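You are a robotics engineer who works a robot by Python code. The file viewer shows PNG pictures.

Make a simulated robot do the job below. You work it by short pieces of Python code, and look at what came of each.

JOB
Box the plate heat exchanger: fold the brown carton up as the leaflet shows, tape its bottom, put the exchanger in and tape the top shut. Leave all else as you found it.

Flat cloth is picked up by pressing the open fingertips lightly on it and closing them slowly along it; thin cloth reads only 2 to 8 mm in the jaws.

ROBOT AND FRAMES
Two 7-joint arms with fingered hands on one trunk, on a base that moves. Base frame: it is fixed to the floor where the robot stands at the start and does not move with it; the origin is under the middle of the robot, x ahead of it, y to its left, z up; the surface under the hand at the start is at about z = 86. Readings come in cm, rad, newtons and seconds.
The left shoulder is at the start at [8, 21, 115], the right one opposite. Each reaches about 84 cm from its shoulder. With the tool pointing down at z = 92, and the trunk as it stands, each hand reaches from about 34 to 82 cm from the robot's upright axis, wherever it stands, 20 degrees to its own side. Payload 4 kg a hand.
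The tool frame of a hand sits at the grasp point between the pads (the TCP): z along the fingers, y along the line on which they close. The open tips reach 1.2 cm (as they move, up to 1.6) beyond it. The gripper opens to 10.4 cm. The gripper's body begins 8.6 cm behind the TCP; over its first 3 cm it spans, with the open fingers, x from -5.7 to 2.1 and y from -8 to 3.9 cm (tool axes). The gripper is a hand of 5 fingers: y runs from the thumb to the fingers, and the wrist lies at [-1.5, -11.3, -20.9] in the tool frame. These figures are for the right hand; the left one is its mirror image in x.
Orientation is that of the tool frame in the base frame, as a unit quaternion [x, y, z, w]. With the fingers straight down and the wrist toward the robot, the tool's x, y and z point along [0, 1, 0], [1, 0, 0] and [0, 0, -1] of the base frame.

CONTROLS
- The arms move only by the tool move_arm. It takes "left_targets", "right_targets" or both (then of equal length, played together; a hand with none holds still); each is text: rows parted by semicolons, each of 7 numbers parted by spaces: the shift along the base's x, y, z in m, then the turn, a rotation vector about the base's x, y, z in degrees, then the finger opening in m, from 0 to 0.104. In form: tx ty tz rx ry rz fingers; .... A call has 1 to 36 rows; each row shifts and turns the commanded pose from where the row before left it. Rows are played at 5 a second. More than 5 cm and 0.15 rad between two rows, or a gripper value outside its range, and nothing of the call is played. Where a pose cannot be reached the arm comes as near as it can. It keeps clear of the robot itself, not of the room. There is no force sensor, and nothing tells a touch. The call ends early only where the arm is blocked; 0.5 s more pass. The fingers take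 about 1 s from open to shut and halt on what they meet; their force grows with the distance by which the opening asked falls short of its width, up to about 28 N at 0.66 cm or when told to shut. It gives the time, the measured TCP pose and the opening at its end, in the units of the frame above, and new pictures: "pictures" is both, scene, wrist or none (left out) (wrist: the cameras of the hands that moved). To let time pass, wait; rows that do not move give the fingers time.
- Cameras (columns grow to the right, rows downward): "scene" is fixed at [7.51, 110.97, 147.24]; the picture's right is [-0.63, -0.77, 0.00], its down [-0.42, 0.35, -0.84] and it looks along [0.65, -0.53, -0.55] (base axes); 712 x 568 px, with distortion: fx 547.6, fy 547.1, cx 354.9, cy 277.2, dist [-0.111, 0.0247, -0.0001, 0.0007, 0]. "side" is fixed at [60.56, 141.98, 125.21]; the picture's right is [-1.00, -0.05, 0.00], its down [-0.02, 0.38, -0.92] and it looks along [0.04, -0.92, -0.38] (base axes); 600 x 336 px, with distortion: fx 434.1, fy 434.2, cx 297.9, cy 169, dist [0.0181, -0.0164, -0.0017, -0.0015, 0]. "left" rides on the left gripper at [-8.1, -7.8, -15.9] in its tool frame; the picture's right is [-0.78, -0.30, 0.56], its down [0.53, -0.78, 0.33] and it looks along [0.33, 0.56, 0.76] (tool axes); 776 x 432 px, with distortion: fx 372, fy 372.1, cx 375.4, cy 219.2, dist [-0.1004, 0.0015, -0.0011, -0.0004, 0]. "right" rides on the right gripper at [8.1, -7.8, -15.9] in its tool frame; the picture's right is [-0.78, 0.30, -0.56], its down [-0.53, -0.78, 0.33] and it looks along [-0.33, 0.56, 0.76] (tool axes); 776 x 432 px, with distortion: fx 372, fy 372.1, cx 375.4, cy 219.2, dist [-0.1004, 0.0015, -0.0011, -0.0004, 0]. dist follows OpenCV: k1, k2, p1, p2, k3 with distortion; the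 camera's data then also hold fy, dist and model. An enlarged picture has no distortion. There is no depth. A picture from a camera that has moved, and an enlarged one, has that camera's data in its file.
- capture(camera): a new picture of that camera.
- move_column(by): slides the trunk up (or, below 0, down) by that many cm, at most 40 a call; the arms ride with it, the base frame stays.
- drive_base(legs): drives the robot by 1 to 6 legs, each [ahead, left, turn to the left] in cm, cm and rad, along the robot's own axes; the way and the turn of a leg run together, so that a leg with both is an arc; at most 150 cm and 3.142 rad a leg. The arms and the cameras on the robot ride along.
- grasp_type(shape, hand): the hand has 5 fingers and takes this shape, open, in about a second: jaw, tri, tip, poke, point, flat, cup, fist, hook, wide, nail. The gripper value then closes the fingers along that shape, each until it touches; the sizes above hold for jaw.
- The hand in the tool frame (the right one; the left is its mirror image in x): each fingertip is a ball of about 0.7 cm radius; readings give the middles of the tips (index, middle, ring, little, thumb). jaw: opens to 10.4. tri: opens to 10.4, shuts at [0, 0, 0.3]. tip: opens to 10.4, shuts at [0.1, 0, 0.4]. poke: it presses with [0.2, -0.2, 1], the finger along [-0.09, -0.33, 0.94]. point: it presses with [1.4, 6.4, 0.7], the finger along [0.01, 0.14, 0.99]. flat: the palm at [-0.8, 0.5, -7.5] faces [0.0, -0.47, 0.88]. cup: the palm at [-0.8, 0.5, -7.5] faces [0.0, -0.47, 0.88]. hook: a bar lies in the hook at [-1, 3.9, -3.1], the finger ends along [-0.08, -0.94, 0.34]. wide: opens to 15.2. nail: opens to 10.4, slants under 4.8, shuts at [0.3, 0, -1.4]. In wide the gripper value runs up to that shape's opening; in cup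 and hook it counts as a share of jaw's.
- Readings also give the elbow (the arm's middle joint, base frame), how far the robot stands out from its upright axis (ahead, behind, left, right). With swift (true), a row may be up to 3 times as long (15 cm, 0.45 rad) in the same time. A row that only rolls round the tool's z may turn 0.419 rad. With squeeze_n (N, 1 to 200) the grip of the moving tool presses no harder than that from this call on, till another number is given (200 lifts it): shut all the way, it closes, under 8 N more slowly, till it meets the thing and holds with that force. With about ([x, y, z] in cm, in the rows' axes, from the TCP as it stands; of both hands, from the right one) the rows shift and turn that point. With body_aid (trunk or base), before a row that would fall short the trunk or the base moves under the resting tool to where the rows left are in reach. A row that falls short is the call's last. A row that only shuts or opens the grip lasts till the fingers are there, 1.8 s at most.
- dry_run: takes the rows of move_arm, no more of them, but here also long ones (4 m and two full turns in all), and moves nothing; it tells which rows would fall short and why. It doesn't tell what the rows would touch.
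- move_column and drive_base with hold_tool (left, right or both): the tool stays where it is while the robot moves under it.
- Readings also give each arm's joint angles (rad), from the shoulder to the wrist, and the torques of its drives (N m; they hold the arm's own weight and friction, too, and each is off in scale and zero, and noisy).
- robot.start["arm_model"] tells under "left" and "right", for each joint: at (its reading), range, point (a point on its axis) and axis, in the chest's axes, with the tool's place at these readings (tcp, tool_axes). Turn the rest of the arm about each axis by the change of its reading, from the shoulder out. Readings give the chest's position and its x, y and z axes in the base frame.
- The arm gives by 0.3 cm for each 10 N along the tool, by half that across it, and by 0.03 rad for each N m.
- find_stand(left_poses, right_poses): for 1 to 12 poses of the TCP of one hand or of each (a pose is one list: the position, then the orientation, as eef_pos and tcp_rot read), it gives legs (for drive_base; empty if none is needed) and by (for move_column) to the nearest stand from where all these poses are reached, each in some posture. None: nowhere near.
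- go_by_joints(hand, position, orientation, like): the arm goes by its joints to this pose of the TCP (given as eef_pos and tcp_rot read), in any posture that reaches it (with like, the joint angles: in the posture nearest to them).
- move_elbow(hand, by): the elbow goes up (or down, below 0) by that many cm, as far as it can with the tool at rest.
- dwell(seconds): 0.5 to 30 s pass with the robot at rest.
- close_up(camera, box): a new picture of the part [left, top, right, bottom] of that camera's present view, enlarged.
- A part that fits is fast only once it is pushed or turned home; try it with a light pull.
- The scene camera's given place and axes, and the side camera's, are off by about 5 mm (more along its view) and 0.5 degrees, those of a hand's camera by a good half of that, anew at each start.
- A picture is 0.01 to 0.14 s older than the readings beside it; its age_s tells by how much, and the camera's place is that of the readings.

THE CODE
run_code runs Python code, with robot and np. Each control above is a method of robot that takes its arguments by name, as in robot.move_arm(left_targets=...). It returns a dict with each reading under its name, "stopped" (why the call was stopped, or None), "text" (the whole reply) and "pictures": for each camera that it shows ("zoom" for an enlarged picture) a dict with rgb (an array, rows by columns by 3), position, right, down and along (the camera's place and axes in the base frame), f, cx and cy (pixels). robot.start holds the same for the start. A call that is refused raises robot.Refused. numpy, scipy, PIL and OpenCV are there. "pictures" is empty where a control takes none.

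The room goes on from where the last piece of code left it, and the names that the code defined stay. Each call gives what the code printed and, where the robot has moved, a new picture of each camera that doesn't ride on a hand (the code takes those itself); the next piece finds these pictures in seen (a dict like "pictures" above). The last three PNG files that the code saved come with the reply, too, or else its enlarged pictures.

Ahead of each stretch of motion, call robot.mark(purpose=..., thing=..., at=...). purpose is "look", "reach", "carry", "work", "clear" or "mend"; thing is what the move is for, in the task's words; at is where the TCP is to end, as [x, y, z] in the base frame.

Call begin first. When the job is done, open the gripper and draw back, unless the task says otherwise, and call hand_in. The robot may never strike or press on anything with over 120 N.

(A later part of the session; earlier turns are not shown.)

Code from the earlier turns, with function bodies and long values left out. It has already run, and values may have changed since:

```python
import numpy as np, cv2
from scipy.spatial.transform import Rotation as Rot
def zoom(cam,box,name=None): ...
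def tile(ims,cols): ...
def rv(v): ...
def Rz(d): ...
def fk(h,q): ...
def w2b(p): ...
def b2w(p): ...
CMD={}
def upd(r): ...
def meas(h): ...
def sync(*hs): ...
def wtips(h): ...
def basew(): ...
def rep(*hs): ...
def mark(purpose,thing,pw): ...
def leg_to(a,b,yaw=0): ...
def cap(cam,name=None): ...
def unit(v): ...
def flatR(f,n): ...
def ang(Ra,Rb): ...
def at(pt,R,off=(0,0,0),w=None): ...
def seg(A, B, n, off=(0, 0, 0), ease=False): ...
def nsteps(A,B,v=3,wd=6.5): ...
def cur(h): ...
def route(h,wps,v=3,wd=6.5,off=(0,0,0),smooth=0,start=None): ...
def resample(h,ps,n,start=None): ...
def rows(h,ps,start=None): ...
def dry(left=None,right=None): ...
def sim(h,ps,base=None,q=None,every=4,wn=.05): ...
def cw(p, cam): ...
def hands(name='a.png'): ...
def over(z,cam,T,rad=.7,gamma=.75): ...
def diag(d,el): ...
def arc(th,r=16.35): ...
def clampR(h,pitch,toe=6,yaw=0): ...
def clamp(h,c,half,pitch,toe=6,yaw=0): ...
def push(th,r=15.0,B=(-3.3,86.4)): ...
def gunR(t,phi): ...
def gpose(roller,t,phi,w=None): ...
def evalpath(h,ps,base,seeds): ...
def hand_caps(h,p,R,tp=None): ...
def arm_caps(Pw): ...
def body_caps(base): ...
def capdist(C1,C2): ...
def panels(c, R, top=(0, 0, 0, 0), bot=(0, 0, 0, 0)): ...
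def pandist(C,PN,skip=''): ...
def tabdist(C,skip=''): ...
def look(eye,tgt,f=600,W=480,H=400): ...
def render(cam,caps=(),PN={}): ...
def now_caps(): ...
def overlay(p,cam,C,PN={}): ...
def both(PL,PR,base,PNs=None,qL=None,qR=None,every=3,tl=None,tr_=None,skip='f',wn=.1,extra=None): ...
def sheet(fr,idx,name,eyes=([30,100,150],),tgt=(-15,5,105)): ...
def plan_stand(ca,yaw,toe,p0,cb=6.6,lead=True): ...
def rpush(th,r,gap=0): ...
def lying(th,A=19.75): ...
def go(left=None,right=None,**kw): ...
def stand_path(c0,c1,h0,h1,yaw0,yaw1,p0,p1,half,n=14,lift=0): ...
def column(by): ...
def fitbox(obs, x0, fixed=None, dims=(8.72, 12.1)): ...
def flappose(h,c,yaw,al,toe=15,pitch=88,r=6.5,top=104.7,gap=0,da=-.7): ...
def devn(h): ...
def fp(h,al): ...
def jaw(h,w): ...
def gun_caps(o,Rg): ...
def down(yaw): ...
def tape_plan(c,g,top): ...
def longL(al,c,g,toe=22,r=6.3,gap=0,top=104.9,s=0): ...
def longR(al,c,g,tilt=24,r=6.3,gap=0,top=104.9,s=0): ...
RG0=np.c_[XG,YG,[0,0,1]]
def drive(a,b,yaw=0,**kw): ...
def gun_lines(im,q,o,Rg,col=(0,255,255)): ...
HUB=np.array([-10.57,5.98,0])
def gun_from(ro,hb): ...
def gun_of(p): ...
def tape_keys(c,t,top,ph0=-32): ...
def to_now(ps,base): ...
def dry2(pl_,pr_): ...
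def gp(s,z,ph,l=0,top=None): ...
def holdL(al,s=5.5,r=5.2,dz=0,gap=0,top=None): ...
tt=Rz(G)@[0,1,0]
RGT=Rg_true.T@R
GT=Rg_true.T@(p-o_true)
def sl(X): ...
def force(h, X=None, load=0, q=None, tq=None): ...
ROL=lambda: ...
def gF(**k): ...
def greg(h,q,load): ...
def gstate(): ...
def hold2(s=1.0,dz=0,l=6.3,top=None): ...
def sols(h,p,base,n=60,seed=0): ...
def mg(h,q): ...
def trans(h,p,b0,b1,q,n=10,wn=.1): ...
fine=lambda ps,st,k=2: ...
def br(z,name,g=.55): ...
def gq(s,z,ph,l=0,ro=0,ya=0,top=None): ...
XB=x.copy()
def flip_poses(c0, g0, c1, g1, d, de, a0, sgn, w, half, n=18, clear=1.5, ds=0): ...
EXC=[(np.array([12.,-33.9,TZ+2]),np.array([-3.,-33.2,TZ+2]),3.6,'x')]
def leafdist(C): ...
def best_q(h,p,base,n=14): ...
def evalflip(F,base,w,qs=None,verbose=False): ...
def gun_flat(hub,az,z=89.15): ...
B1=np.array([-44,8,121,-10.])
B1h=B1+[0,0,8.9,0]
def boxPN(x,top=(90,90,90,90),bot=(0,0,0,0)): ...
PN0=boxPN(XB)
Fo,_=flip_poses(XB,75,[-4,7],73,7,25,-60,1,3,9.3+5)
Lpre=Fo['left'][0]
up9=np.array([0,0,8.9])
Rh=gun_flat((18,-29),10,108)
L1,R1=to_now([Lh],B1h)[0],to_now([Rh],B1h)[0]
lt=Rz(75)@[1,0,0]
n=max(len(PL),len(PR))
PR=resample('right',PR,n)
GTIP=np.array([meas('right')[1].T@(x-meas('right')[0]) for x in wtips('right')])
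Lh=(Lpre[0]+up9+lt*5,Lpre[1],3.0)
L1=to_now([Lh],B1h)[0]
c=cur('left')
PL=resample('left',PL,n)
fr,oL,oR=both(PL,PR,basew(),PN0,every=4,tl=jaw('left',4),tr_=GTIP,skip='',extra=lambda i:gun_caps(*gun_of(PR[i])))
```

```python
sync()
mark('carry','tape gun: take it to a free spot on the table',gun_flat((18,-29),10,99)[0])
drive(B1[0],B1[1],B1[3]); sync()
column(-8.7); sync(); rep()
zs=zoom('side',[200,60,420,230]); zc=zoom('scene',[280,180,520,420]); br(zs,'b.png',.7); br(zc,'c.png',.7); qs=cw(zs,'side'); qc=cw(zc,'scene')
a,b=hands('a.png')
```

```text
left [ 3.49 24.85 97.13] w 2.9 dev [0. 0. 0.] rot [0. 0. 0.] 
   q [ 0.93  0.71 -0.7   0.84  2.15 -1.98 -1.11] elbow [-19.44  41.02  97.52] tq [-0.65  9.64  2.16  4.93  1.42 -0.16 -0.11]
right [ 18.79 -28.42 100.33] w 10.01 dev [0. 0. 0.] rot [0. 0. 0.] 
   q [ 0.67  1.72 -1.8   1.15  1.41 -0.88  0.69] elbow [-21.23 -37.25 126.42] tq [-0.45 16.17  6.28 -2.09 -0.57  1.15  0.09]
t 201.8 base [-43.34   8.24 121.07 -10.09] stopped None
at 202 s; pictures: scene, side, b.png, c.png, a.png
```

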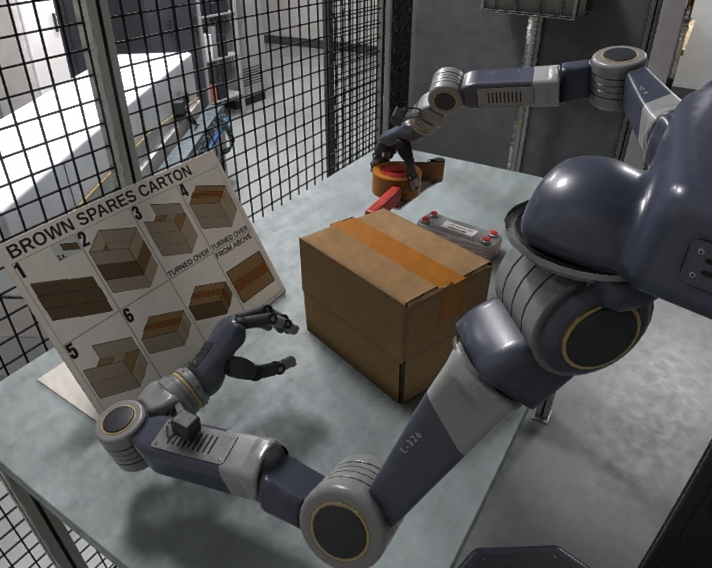

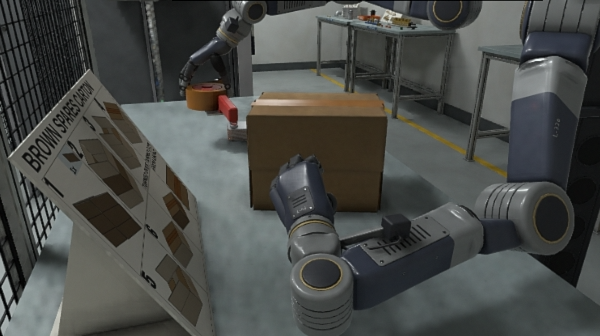

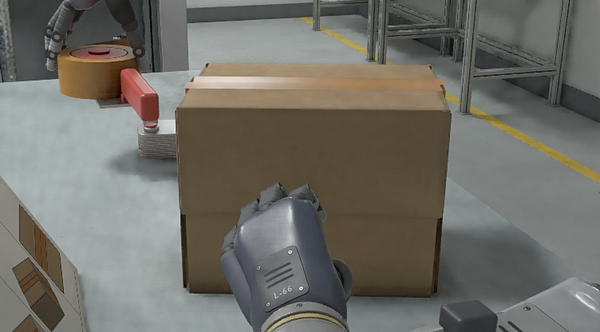

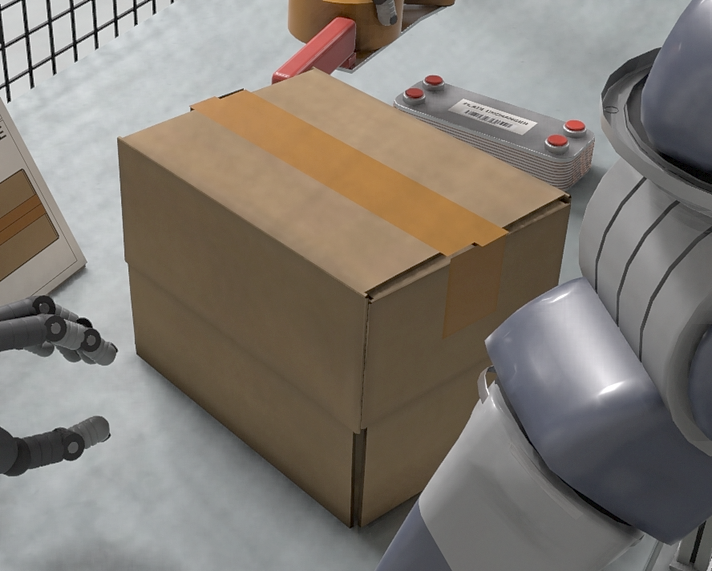

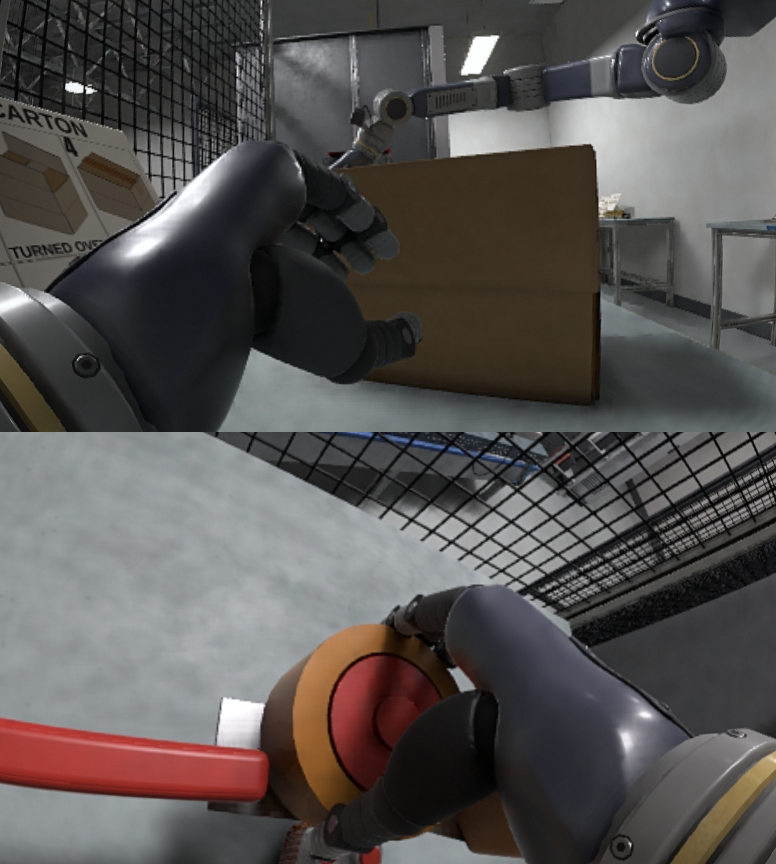

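```python
obs=[(qs,176,108,(1,-1,0)),(qs,450,110,(1,1,0)),(qs,181,213,(1,-1,-10.2)),(qs,443,218,(1,1,-10.2)),(qs,207,63,(-1,-1,0)),(qs,431,65,(-1,1,0)),
     (qc,368,296,(1,1,-.2)),(qc,315,68,(-1,-1,0)),(qc,118,138,(1,-1,0)),(qc,570,196,(-1,1,-.2)),(qc,125,261,(1,-1,-10.2)),(qc,360,431,(1,1,-10.2))]
XB=fitbox(obs,XB,fixed=[3,4]); PN0=boxPN(XB)
GH1=np.array([25.5,-22.5]); Pd=gun_flat(GH1,13.7); Pd=(Pd[0]+[0,0,.2],Pd[1],0.0)
PR=route('right',[(Pd[0]+[-1,-1,6],Pd[1],0.0),(Pd[0]+[0,0,2],Pd[1],0.0,2.5),(Pd[0]+[0,0,.6],Pd[1],0.0,1.2),(Pd[0],Pd[1],0.0,.6)],v=3,smooth=1)
Fo,_=flip_poses(XB,XB[5],[-4,7],73,7,25,-60,1,3,9.3+4)
PL=resample('left',route('left',[Fo['left'][0]],v=2),len(PR))
fr,oL,oR=both(PL,PR,basew(),PN0,every=2,tl=jaw('left',3),tr_=GTIP,skip='',extra=lambda i:gun_caps(*gun_of(PR[i])))
d=dry2(PL,PR);print(d)
if d.startswith('every'):
    mark('carry','tape gun: lay it on the table',Pd[0])
    go(left=PL,right=PR); rep(); print(force('right',None,1))
    zoom('scene',[330,150,490,270],'c.png'); zoom('side',[140,80,260,170],'b.png'); hands('a.png')
```

```text
fit [ -1.39   5.04 104.8    0.     0.    75.22  -2.31] res 0.2
0 L 0.04(j6) R 0.52(j2) LR (31.6, 'uu') body (26.4, 'ab') tab (3.7, 'a') boxL [('w1', (9.0, 'f'))] boxR [('w0', (6.4, 'g'))]
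2 L 0.08(j6) R 0.63(j2) LR (29.8, 'fg') body (26.5, 'ab') tab (3.5, 'a') boxL [('w1', (7.7, 'f'))] boxR [('w0', (7.7, 'g'))]
4 L 0.11(j6) R 0.70(j4) LR (28.1, 'fg') body (26.5, 'ab') tab (3.4, 'a') boxL [('w1', (6.4, 'f'))] boxR [('b2', (9.1, 'g'))]
6 L 0.14(j6) R 0.64(j4) LR (27.4, 'fg') body (26.6, 'ab') tab (2.0, 'r') boxL [('w1', (5.1, 'f'))] boxR [('b2', (9.4, 'g'))]
8 L 0.17(j6) R 0.62(j4) LR (26.8, 'fg') body (26.6, 'ab') tab (0.7, 'r') boxL [('w1', (3.8, 'f'))] boxR [('b2', (9.4, 'g'))]
every row is in reach
left [ 1.06 19.5  96.26] w 2.9 dev [-0.18  0.07 -0.08] rot [0.01 0.18 0.09] 
   q [ 0.92  0.56 -0.71  1.05  2.1  -1.88 -1.05] elbow [-22.48  38.26  94.42] tq [-0.1   8.83  2.29  5.23  1.6  -0.03 -0.02]
right [ 26.24 -21.77  90.04] w 9.97 dev [-0.   -0.04  0.35] rot [-0.03  0.25  0.04] 
   q [ 0.3   1.48 -1.83  0.68  1.37 -0.75  0.58] elbow [-13.76 -29.04 118.53] tq [-0.43 13.43  1.79  0.15 -0.07 -0.22 -0.14]
t 204.1 base [-43.35   8.34 120.71 -10.09] stopped None
[ 1.82  0.25 10.13]
at 204 s; pictures: scene, side, c.png, b.png, a.png
```

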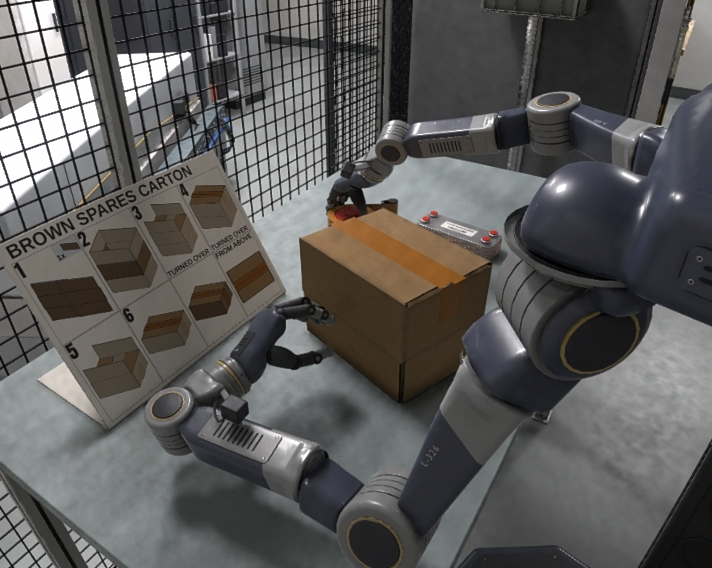

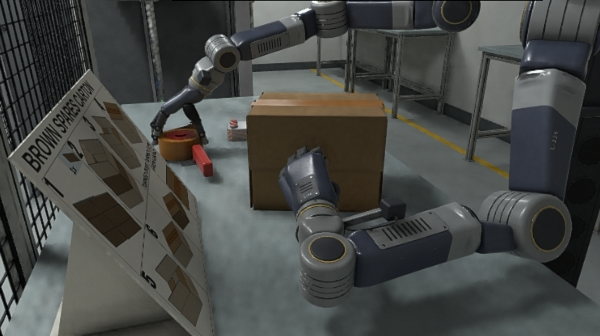

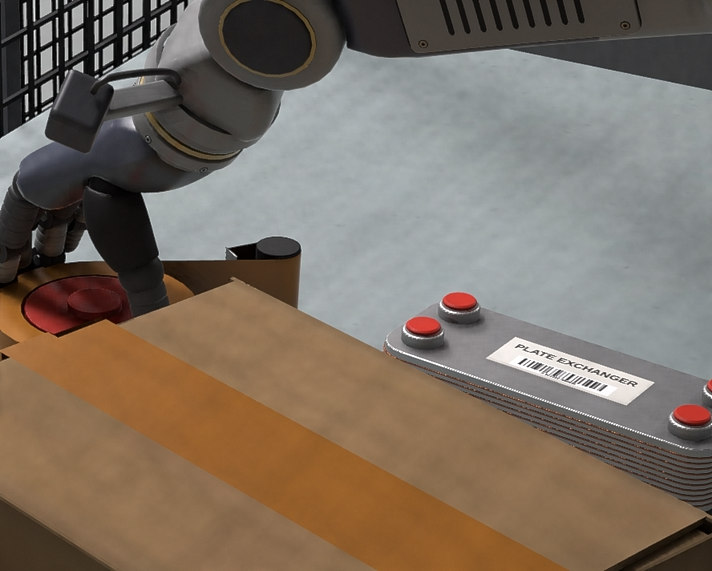

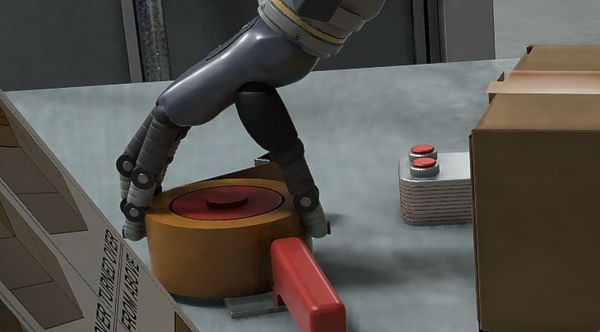

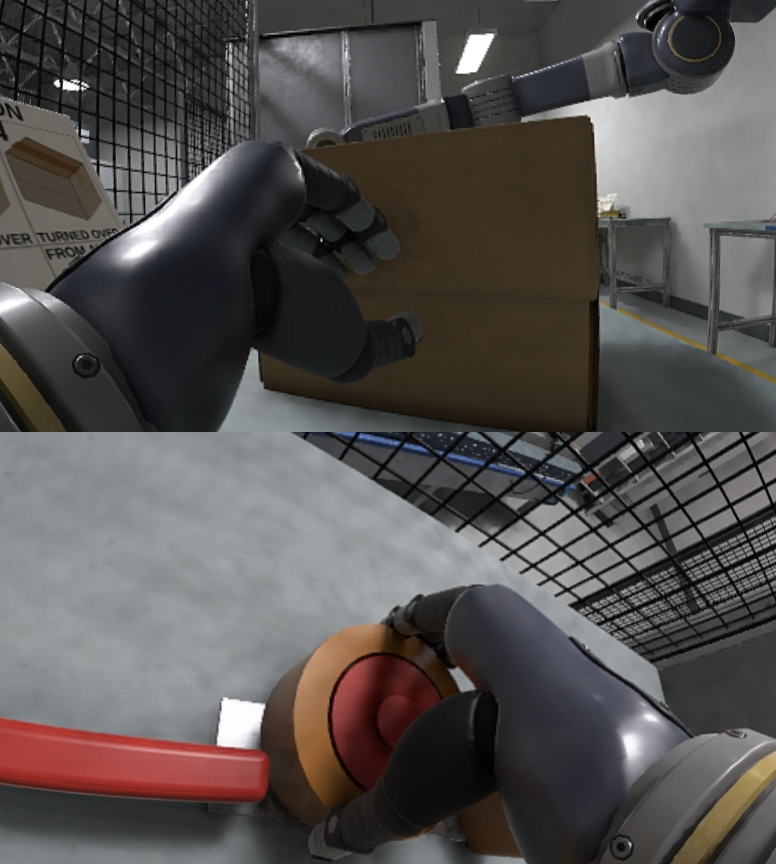

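```python
PG1=meas('right'); OG1,RG1=gun_of(PG1); GUNC=gun_caps(OG1-[0,0,.5],RG1)
TL3=np.array([meas('left')[1].T@(x-meas('left')[0]) for x in wtips('left')]); print(TL3.round(2), jaw('left',3).round(2))
nn=np.array([0,np.sin(np.radians(25)),np.cos(np.radians(25))]); print(TL3@nn)
Fo,_=flip_poses(XB,XB[5],[-4,7],73,7,25,-60,1,3,9.3+4); Rp=Fo['right'][0]
c=cur('right'); lt=Rz(XB[5])@[1,0,0]; t_=Rz(XB[5])@[0,1,0]
def mixR(A,B,u): return Rot.from_rotvec(u*Rot.from_matrix(B@A.T).as_rotvec()).as_matrix()@A
P0=[(c[0]+[0,0,.3],c[1],13.5)]
PR=route('right',[(c[0]+[0,0,6],c[1],13.5,2.5),(c[0]+[-8,1,13],mixR(c[1],Rp[1],.2),9),(Rp[0]-lt*6+[0,0,6],mixR(c[1],Rp[1],.8),3),Rp],v=3.8,wd=7.5,smooth=2,start=P0[0])
o=sim('right',PR,every=3,wn=.1)
for i in range(0,len(PR),2):
    C=hand_caps('right',*PR[i][:2],jaw('right',PR[i][2]))+arm_caps(o[i][3]); print(i,capdist(C,EXC),capdist(C,GUNC),tabdist(C),list(pandist(C,PN0).items())[0])
print(dry2(None,P0+PR))
```

```text
[[-0.62  2.16  0.41]
 [ 1.1   2.17  0.41]
 [ 2.68  2.19 -0.03]
 [ 4.28  2.47 -1.18]
 [ 0.05 -2.34  0.34]] [[-0.6   2.2   0.37]
 [ 1.1   2.2   0.4 ]
 [ 2.73  2.3   0.  ]
 [ 4.23  2.36 -1.4 ]
 [ 0.   -2.3   0.27]]
[ 1.28  1.29  0.9  -0.03 -0.68]
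right 0 q [ 0.3   1.48 -1.76  0.69  1.33 -0.8   0.57] err 0.0 0.0 elb [-14. -29. 118.] wr [ 15. -21. 113.]
right 3 q [ 0.49  1.51 -1.57  0.97  1.26 -0.89  0.55] err 0.0 0.0 elb [-17. -34. 119.] wr [ 11. -23. 118.]
right 6 q [ 0.87  1.37 -1.38  1.43  1.38 -0.85  0.35] err 0.0 0.0 elb [-27. -40. 114.] wr [  1. -28. 120.]
right 9 q [ 1.2   1.03 -1.3   1.7   1.65 -0.89 -0.13] err 0.0 0.0 elb [-36. -39. 105.] wr [ -9. -33. 115.]
right 12 q [ 1.48  0.63 -1.26  1.78  1.9  -1.23 -0.55] err 0.0 0.0 elb [-43. -31.  96.] wr [-16. -35. 108.]
right 15 q [ 1.42  0.35 -1.2   1.58  1.99 -1.5  -0.89] err 0.0 0.0 elb [-42. -23.  92.] wr [-14. -33.  98.]
right 16 q [ 1.29  0.33 -1.16  1.45  2.05 -1.53 -1.03] err 0.0 0.0 elb [-40. -23.  92.] wr [-12. -32.  94.]
0 (11.2, 'fx') (1.6, 'fr') (4.7, 'f') ('w0', (10.9, 'c'))
2 (12.1, 'fx') (4.4, 'fr') (8.6, 'f') ('w0', (11.8, 'c'))
4 (13.3, 'fx') (7.8, 'fr') (12.5, 'f') ('w0', (12.6, 'c'))
6 (14.6, 'fx') (10.4, 'fr') (14.4, 'f') ('w0', (13.1, 'f'))
8 (15.0, 'fx') (13.4, 'fr') (14.1, 'f') ('w0', (10.7, 'f'))
10 (14.6, 'wx') (18.2, 'fr') (13.8, 'f') ('w0', (8.8, 'f'))
12 (13.0, 'wx') (22.8, 'fg') (12.3, 'a') ('w0', (9.1, 'f'))
14 (9.8, 'wx') (23.4, 'fg') (7.8, 'a') ('w0', (7.5, 'f'))
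16 (2.0, 'ax') (20.1, 'fg') (2.7, 'a') ('w0', (3.8, 'f'))
every row is in reach
at 204 s; pictures: scene, side
```

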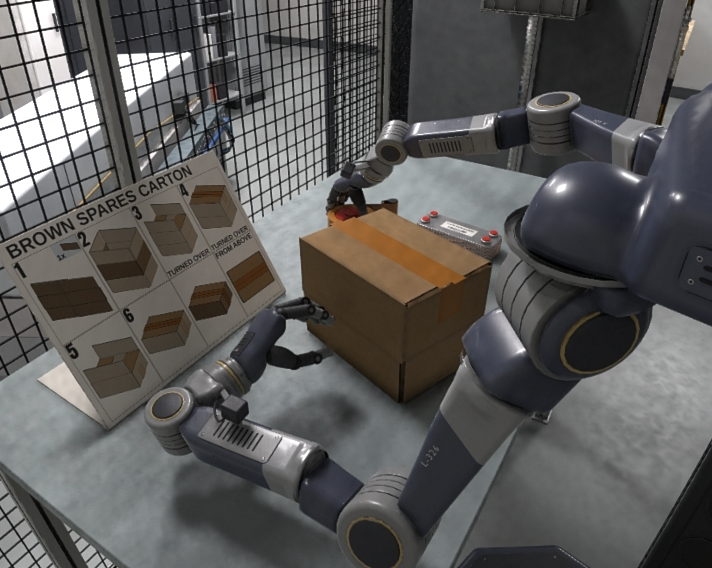

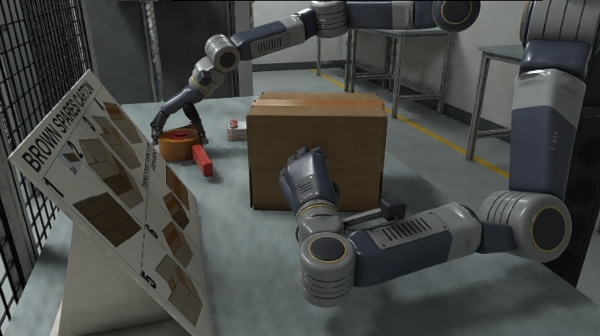

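```python
Fo,_=flip_poses(XB,XB[5],[-4,7],73,7,25,-60,1,3,9.3+2.0); Rp=Fo['right'][0]
PR=route('right',[(c[0]+[0,0,6],c[1],13.5,2.5),(c[0]+[-8,1,13],mixR(c[1],Rp[1],.2),9),(Rp[0]-lt*6+[0,0,6],mixR(c[1],Rp[1],.8),3),(Rp[0]-lt*1.5+[0,0,1.2],Rp[1],3),Rp],v=3.8,wd=7.5,smooth=2,start=P0[0])
mark('clear','tape gun: let it go',c[0]+[0,0,6])
go(right=[(c[0]+[0,0,.15],c[1],13.5),(c[0]+[0,0,.15],c[1],13.5)])
mark('reach','carton: both long walls, to turn it over',Rp[0])
go(left=route('left',[Fo['left'][0]],v=1),right=PR); rep()
zs=zoom('side',[140,60,420,230]); br(zs,'b.png',.7); a,b=hands('a.png')
```

```text
left [ 0.63 17.52 96.18] w 2.9 dev [-0.1   0.03 -0.16] rot [-0.09  0.28  0.23] 
   q [ 0.92  0.53 -0.74  1.09  2.09 -1.83 -1.06] elbow [-22.65  38.38  94.47] tq [-0.02  8.32  2.08  5.6   1.59 -0.01 -0.03]
right [-5.57 -6.78 96.01] w 3.13 dev [ 0.12  0.05 -0.33] rot [ 0.13  0.05 -0.04] 
   q [ 1.4   0.53 -1.55  1.46  2.32 -1.29 -1.19] elbow [-41.29 -28.76  94.97] tq [-0.54  6.19  3.48  5.73  1.4  -0.18  0.01]
t 209.8 base [-43.51   8.19 121.02 -10.09] stopped None
at 210 s; pictures: scene, side, b.png, a.png
```

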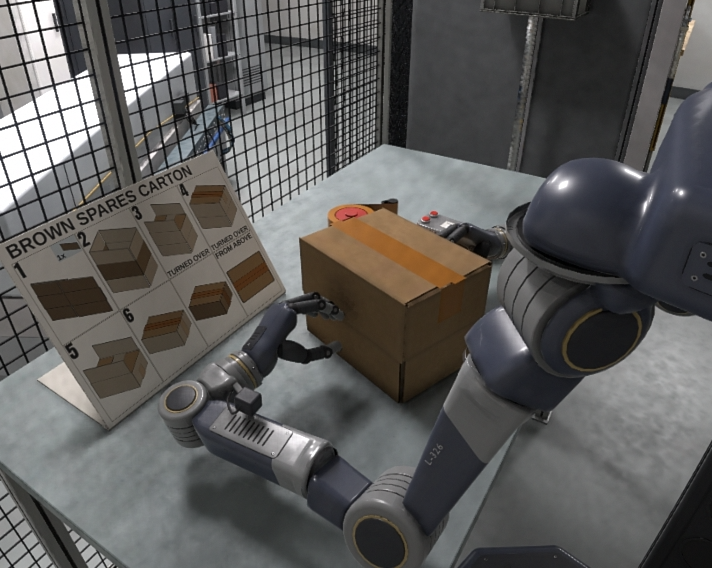

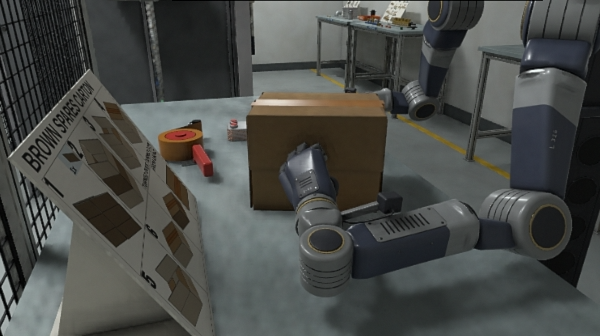

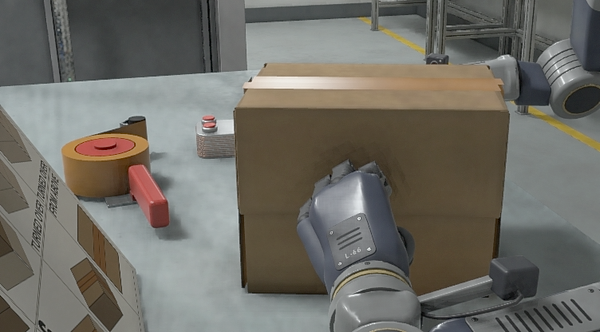

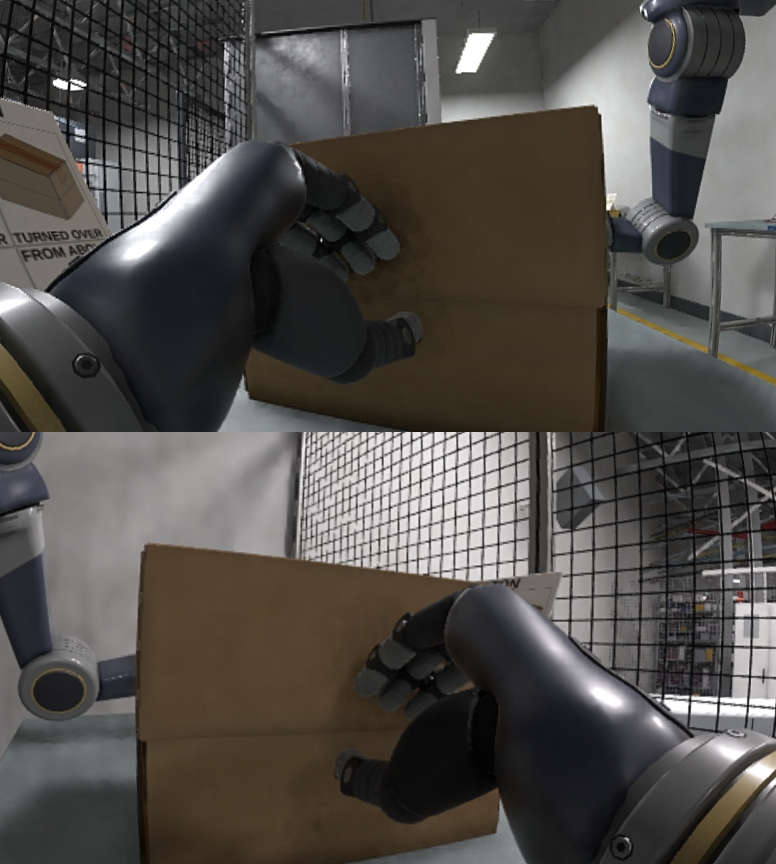

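```python
sync()
ql=cw(a,'left');qr=cw(b,'right')
obs2=obs+[(ql,597,105,(1,1,0)),(ql,606,305,(1,1,-10.2)),(qr,147,113,(-1,1,0)),(qr,141,307,(-1,1,-10.2))]
XB=fitbox(obs2,XB,fixed=[3,4])
HALF=8.85
F,PNf=flip_poses(XB,XB[5],[-4,7],73,7,25,-60,1,3,HALF,n=26)
mark('reach','carton: press on both long walls',F['right'][0][0])
go(left=seg(cur('left'),F['left'][0],4),right=seg(cur('right'),F['right'][0],4)); rep()
lt=Rz(XB[5])@[1,0,0]
for h in('left','right'): print(force(h,[0,2.2,.4])@lt, np.array([(x-XB[:3])@lt for x in wtips(h)]).round(2))
print([round(float(p[0][2]+0),1) for p in F['right']])
fr,oL,oR=both(F['left'],F['right'],basew(),PNf,every=3,tl=jaw('left',3),tr_=jaw('right',3))
print(dry2(F['left'][1:],F['right'][1:]))
a,b=hands('a.png')
```

```text
fit [ -1.37   5.04 104.78   0.     0.    75.11  -2.05] res 0.23
left [ 0.32 15.52 96.38] w 2.88 dev [0.19 0.4  0.04] rot [-0.11 -0.16 -0.12] 
   q [ 0.89  0.5  -0.74  1.13  2.08 -1.79 -1.05] elbow [-23.11  37.24  93.83] tq [-4.74  5.43 -0.28  5.68  0.4  -0.15 -0.25]
right [-4.97 -5.15 96.62] w 3.01 dev [ 0.1  -0.69  0.28] rot [ 0.36 -0.1  -0.33] 
   q [ 1.36  0.5  -1.55  1.49  2.29 -1.24 -1.17] elbow [-40.89 -28.04  94.54] tq [-3.58  2.8   0.28  6.48  0.34 -0.15 -0.16]
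t 211.1 base [-43.54   8.17 121.03 -10.09] stopped None
10.620300164641833 [ 9.46  9.42  9.66 10.58 11.24]
-10.208272542912763 [ -9.77  -9.75  -9.76 -10.83 -11.44]
[96.3, 98.2, 99.9, 101.4, 102.7, 103.5, 104.0, 104.3, 104.3, 104.1, 103.6, 102.9, 102.0, 100.8, 101.8, 102.5, 103.0, 103.2, 103.3, 103.1, 102.7, 102.1, 101.1, 99.7, 98.2, 96.4, 94.6]
0 L 0.23(j6) R 0.54(j1) LR (16.2, 'ff') body (23.6, 'ab') tab (2.3, 'u') boxL [('w1', (5.5, 'p'))] boxR [('w0', (5.5, 'p'))]
3 L 0.32(j6) R 0.47(j1) LR (16.2, 'ff') body (21.7, 'ab') tab (2.4, 'u') boxL [('w1', (5.5, 'p'))] boxR [('w0', (5.5, 'p'))]
6 L 0.37(j6) R 0.43(j1) LR (16.2, 'ff') body (20.1, 'ab') tab (2.7, 'u') boxL [('w1', (5.5, 'p'))] boxR [('w0', (5.5, 'p'))]
9 L 0.37(j6) R 0.38(j1) LR (16.2, 'ff') body (17.5, 'ab') tab (2.9, 'u') boxL [('w1', (5.5, 'p'))] boxR [('w0', (5.5, 'p'))]
12 L 0.35(j6) R 0.34(j1) LR (16.2, 'ff') body (12.6, 'ab') tab (3.0, 'u') boxL [('w1', (5.5, 'p'))] boxR [('w0', (5.5, 'p'))]
15 L 0.35(j6) R 0.44(j6) LR (16.2, 'ff') body (12.2, 'ab') tab (4.1, 'u') boxL [('w1', (5.5, 'p'))] boxR [('w0', (5.5, 'p'))]
18 L 0.34(j6) R 0.40(j6) LR (16.2, 'ff') body (13.6, 'ab') tab (5.6, 'u') boxL [('w1', (5.5, 'p'))] boxR [('w0', (5.5, 'p'))]
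21 L 0.32(j6) R 0.35(j6) LR (16.2, 'ff') body (13.9, 'ab') tab (6.7, 'a') boxL [('w1', (5.5, 'p'))] boxR [('w0', (5.5, 'p'))]
24 L 0.29(j6) R 0.28(j6) LR (16.2, 'ff') body (12.8, 'ab') tab (5.1, 'a') boxL [('w1', (5.5, 'p'))] boxR [('w0', (5.5, 'p'))]
26 L 0.27(j6) R 0.24(j6) LR (16.2, 'ff') body (12.1, 'ab') tab (2.3, 'p') boxL [('w1', (5.5, 'p'))] boxR [('w0', (5.5, 'p'))]
every row is in reach
at 211 s; pictures: scene, side, a.png
```

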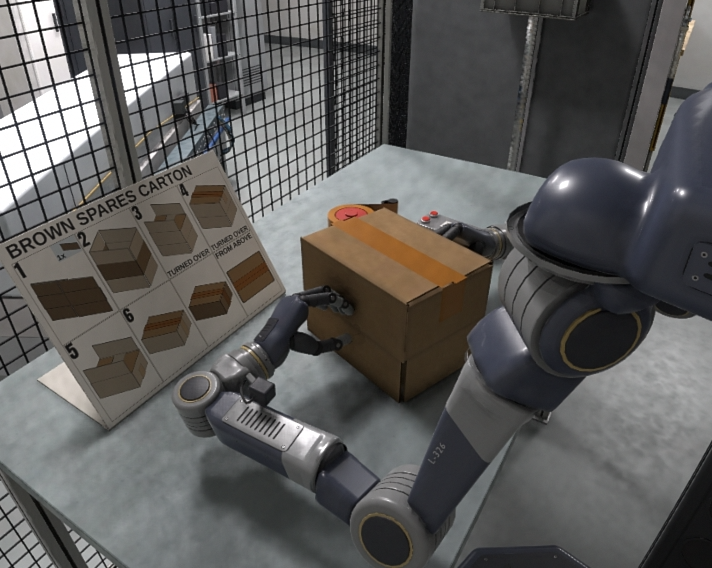

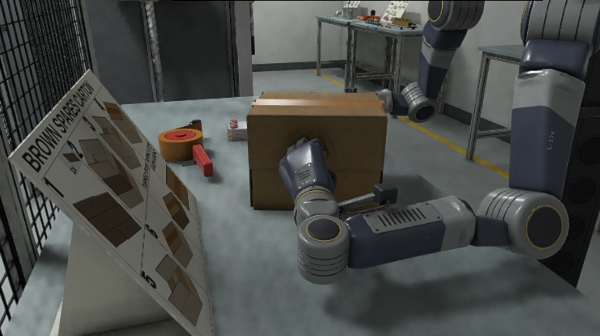

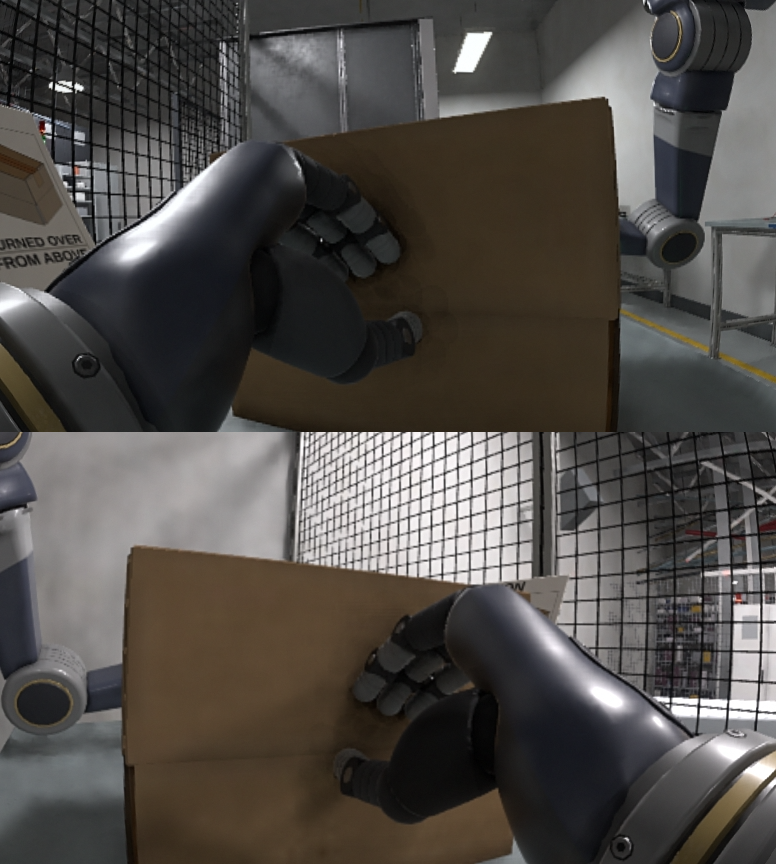

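```python
from scipy.spatial import ConvexHull
offc=(jaw('right',3)[0]+jaw('right',3)[1])/2
zc=np.array([(p[0]+p[1]@offc)[2] for p in F['right']]); idx=np.arange(len(zc))
hull=sorted(ConvexHull(np.c_[np.r_[idx,0,idx[-1]],np.r_[zc,0,0]]).vertices); hull=[i for i in hull if i<len(zc)]
dzs=np.interp(idx,hull,zc[hull])-zc; dzs[-2]+=.5; dzs[-1]+=1.0; print(dzs.round(1))
for h in F: F[h]=[(p[0]+[0,0,d],p[1],p[2]) for p,d in zip(F[h],dzs)]
mark('carry','carton: turn it over onto its taped bottom',F['right'][-1][0])
go(left=F['left'][1:14],right=F['right'][1:14]); rep()
s_=cap('side');c_=cap('scene')
tile([overlay(s_,'side',[],PNf[13])],1).save('b.png'); hands('a.png')
```

```text
[0.  0.  0.  0.  0.  0.  0.  0.  0.  0.2 0.6 1.3 2.1 3.2 2.2 1.3 0.7 0.3 0.  0.  0.  0.  0.  0.  0.  0.5 1. ]
left [ -0.9   16.88 103.98] w 2.9 dev [ 0.4   0.72 -0.04] rot [-0.52 -0.22  0.93] 
   q [ 1.16  0.55 -0.94  1.48  1.94 -1.69  0.73] elbow [-25.66  40.53  94.56] tq [-7.21  4.91 -0.97  8.07  1.9  -0.35 -0.12]
right [ -6.7   -4.17 104.15] w 3.01 dev [ 0.17 -0.86  0.13] rot [-0.32  0.14 -0.99] 
   q [ 1.46  1.01 -1.91  1.9   2.45 -0.69  0.49] elbow [-43.02 -39.35 105.23] tq [-5.38  4.74  2.07  8.46  0.88 -0.71 -0.08]
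t 214.1 base [-43.4    8.18 120.79 -10.09] stopped None
at 214 s; pictures: scene, side, b.png, a.png
```

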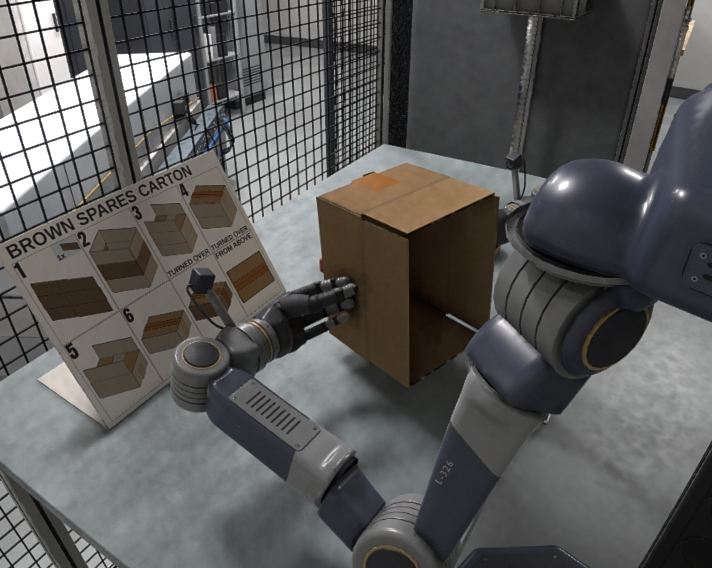

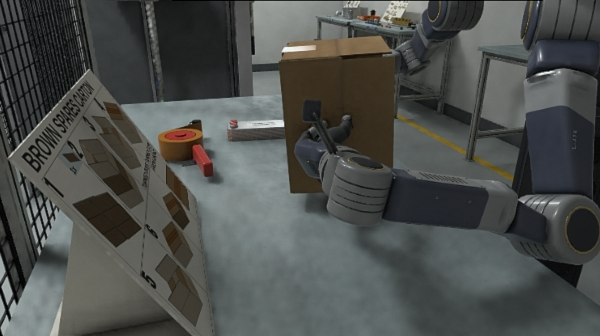

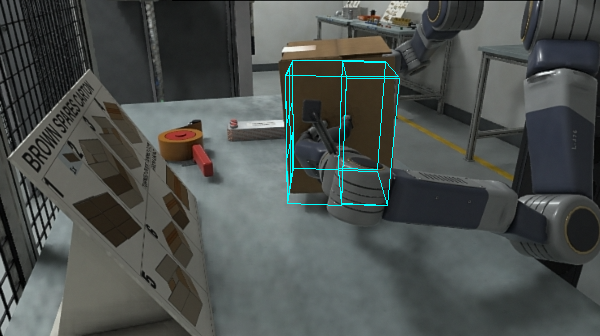

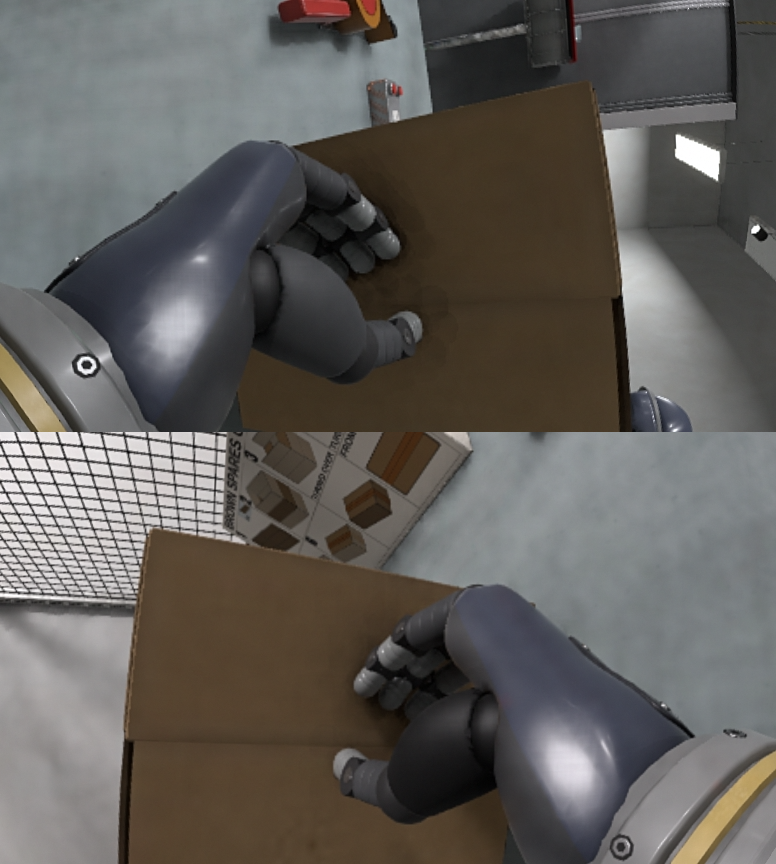

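```python
a,b=cap('left'),cap('right');ql=cw(a,'left');qr=cw(b,'right');qs=cw(s_,'side');qc=cw(c_,'scene')
g=74.05;l_=Rz(g)@[1,0,0];Rn=rv(l_*90)@Rz(g)
x0=[3,5,105,*np.degrees(Rot.from_matrix(Rn).as_rotvec()),-2]
x=fitbox([(ql,591,82,(1,1,0)),(ql,621,297,(1,1,-10.2)),(qr,151,96,(-1,1,0)),(qr,127,307,(-1,1,-10.2)),(qs,279,60,(1,1,0)),(qs,290,192,(1,-1,0)),(qs,341,58,(1,1,-10.2)),(qc,318,197,(1,1,0)),(qc,361,215,(1,1,-10.2)),(qc,407,163,(-1,1,0))],x0,fixed=[6])
Rb_=rv(x[3:6]); e=np.degrees(Rot.from_matrix(Rb_@Rn.T).as_rotvec()); print('lead about lat',e@l_,'other',e)
cc=sum(meas(h)[0]+meas(h)[1]@((jaw(h,3)[0]+jaw(h,3)[1])/2) for h in CMD)/2; print('hold in box frame',Rb_.T@(cc-x[:3]))
lead=e@l_; hold=Rb_.T@(cc-x[:3])
```

```text
fit [  4.12   3.86 102.5   79.37  59.75  55.02  -2.  ] res 0.32
lead about lat 4.088361199849792 other [ 0.68  4.06 -0.56]
hold in box frame [ 0.15 -0.05 -6.83]
at 214 s; pictures: none, as the robot has not moved
```

```python
F2={}
for h in F:
    of=(jaw(h,3)[0]+jaw(h,3)[1])/2;F2[h]=[]
    for i in range(14,27):
        p=F[h][i];g=XB[5]+(73-XB[5])*i/26;l_=Rz(g)@[1,0,0];D=rv(-l_*4.5*min(1,(i-13)/6))
        F2[h].append(at(p[0]+p[1]@of,D@p[1],of,3))
print(dry2(F2['left'],F2['right']))
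go(left=F2['left'],right=F2['right']); rep()
zs=zoom('side',[200,60,440,240]); br(zs,'b.png',.7); zc=zoom('scene',[280,180,520,420]); br(zc,'c.png',.7); a,b=hands('a.png')
```

```text
every row is in reach
left [ 0.09 17.02 95.58] w 2.95 dev [ 0.16  0.63 -0.06] rot [ 0.28 -0.57  0.58] 
   q [ 1.16  0.67 -1.18  1.25  1.97 -1.86  1.93] elbow [-23.97  43.58  97.1 ] tq [-7.    4.73  0.2   7.55  2.57 -0.45 -0.07]
right [-5.95 -3.75 95.68] w 3.1 dev [ 0.05 -0.77  0.04] rot [-0.75  0.23 -0.43] 
   q [ 1.36  0.98 -2.    1.71  2.41 -0.93  1.83] elbow [-40.21 -39.17 104.87] tq [-4.98  3.59  2.64  8.5   1.58 -0.67  0.02]
t 217.3 base [-43.39   8.17 120.95 -10.09] stopped None
at 217 s; pictures: scene, side, b.png, c.png, a.png
```

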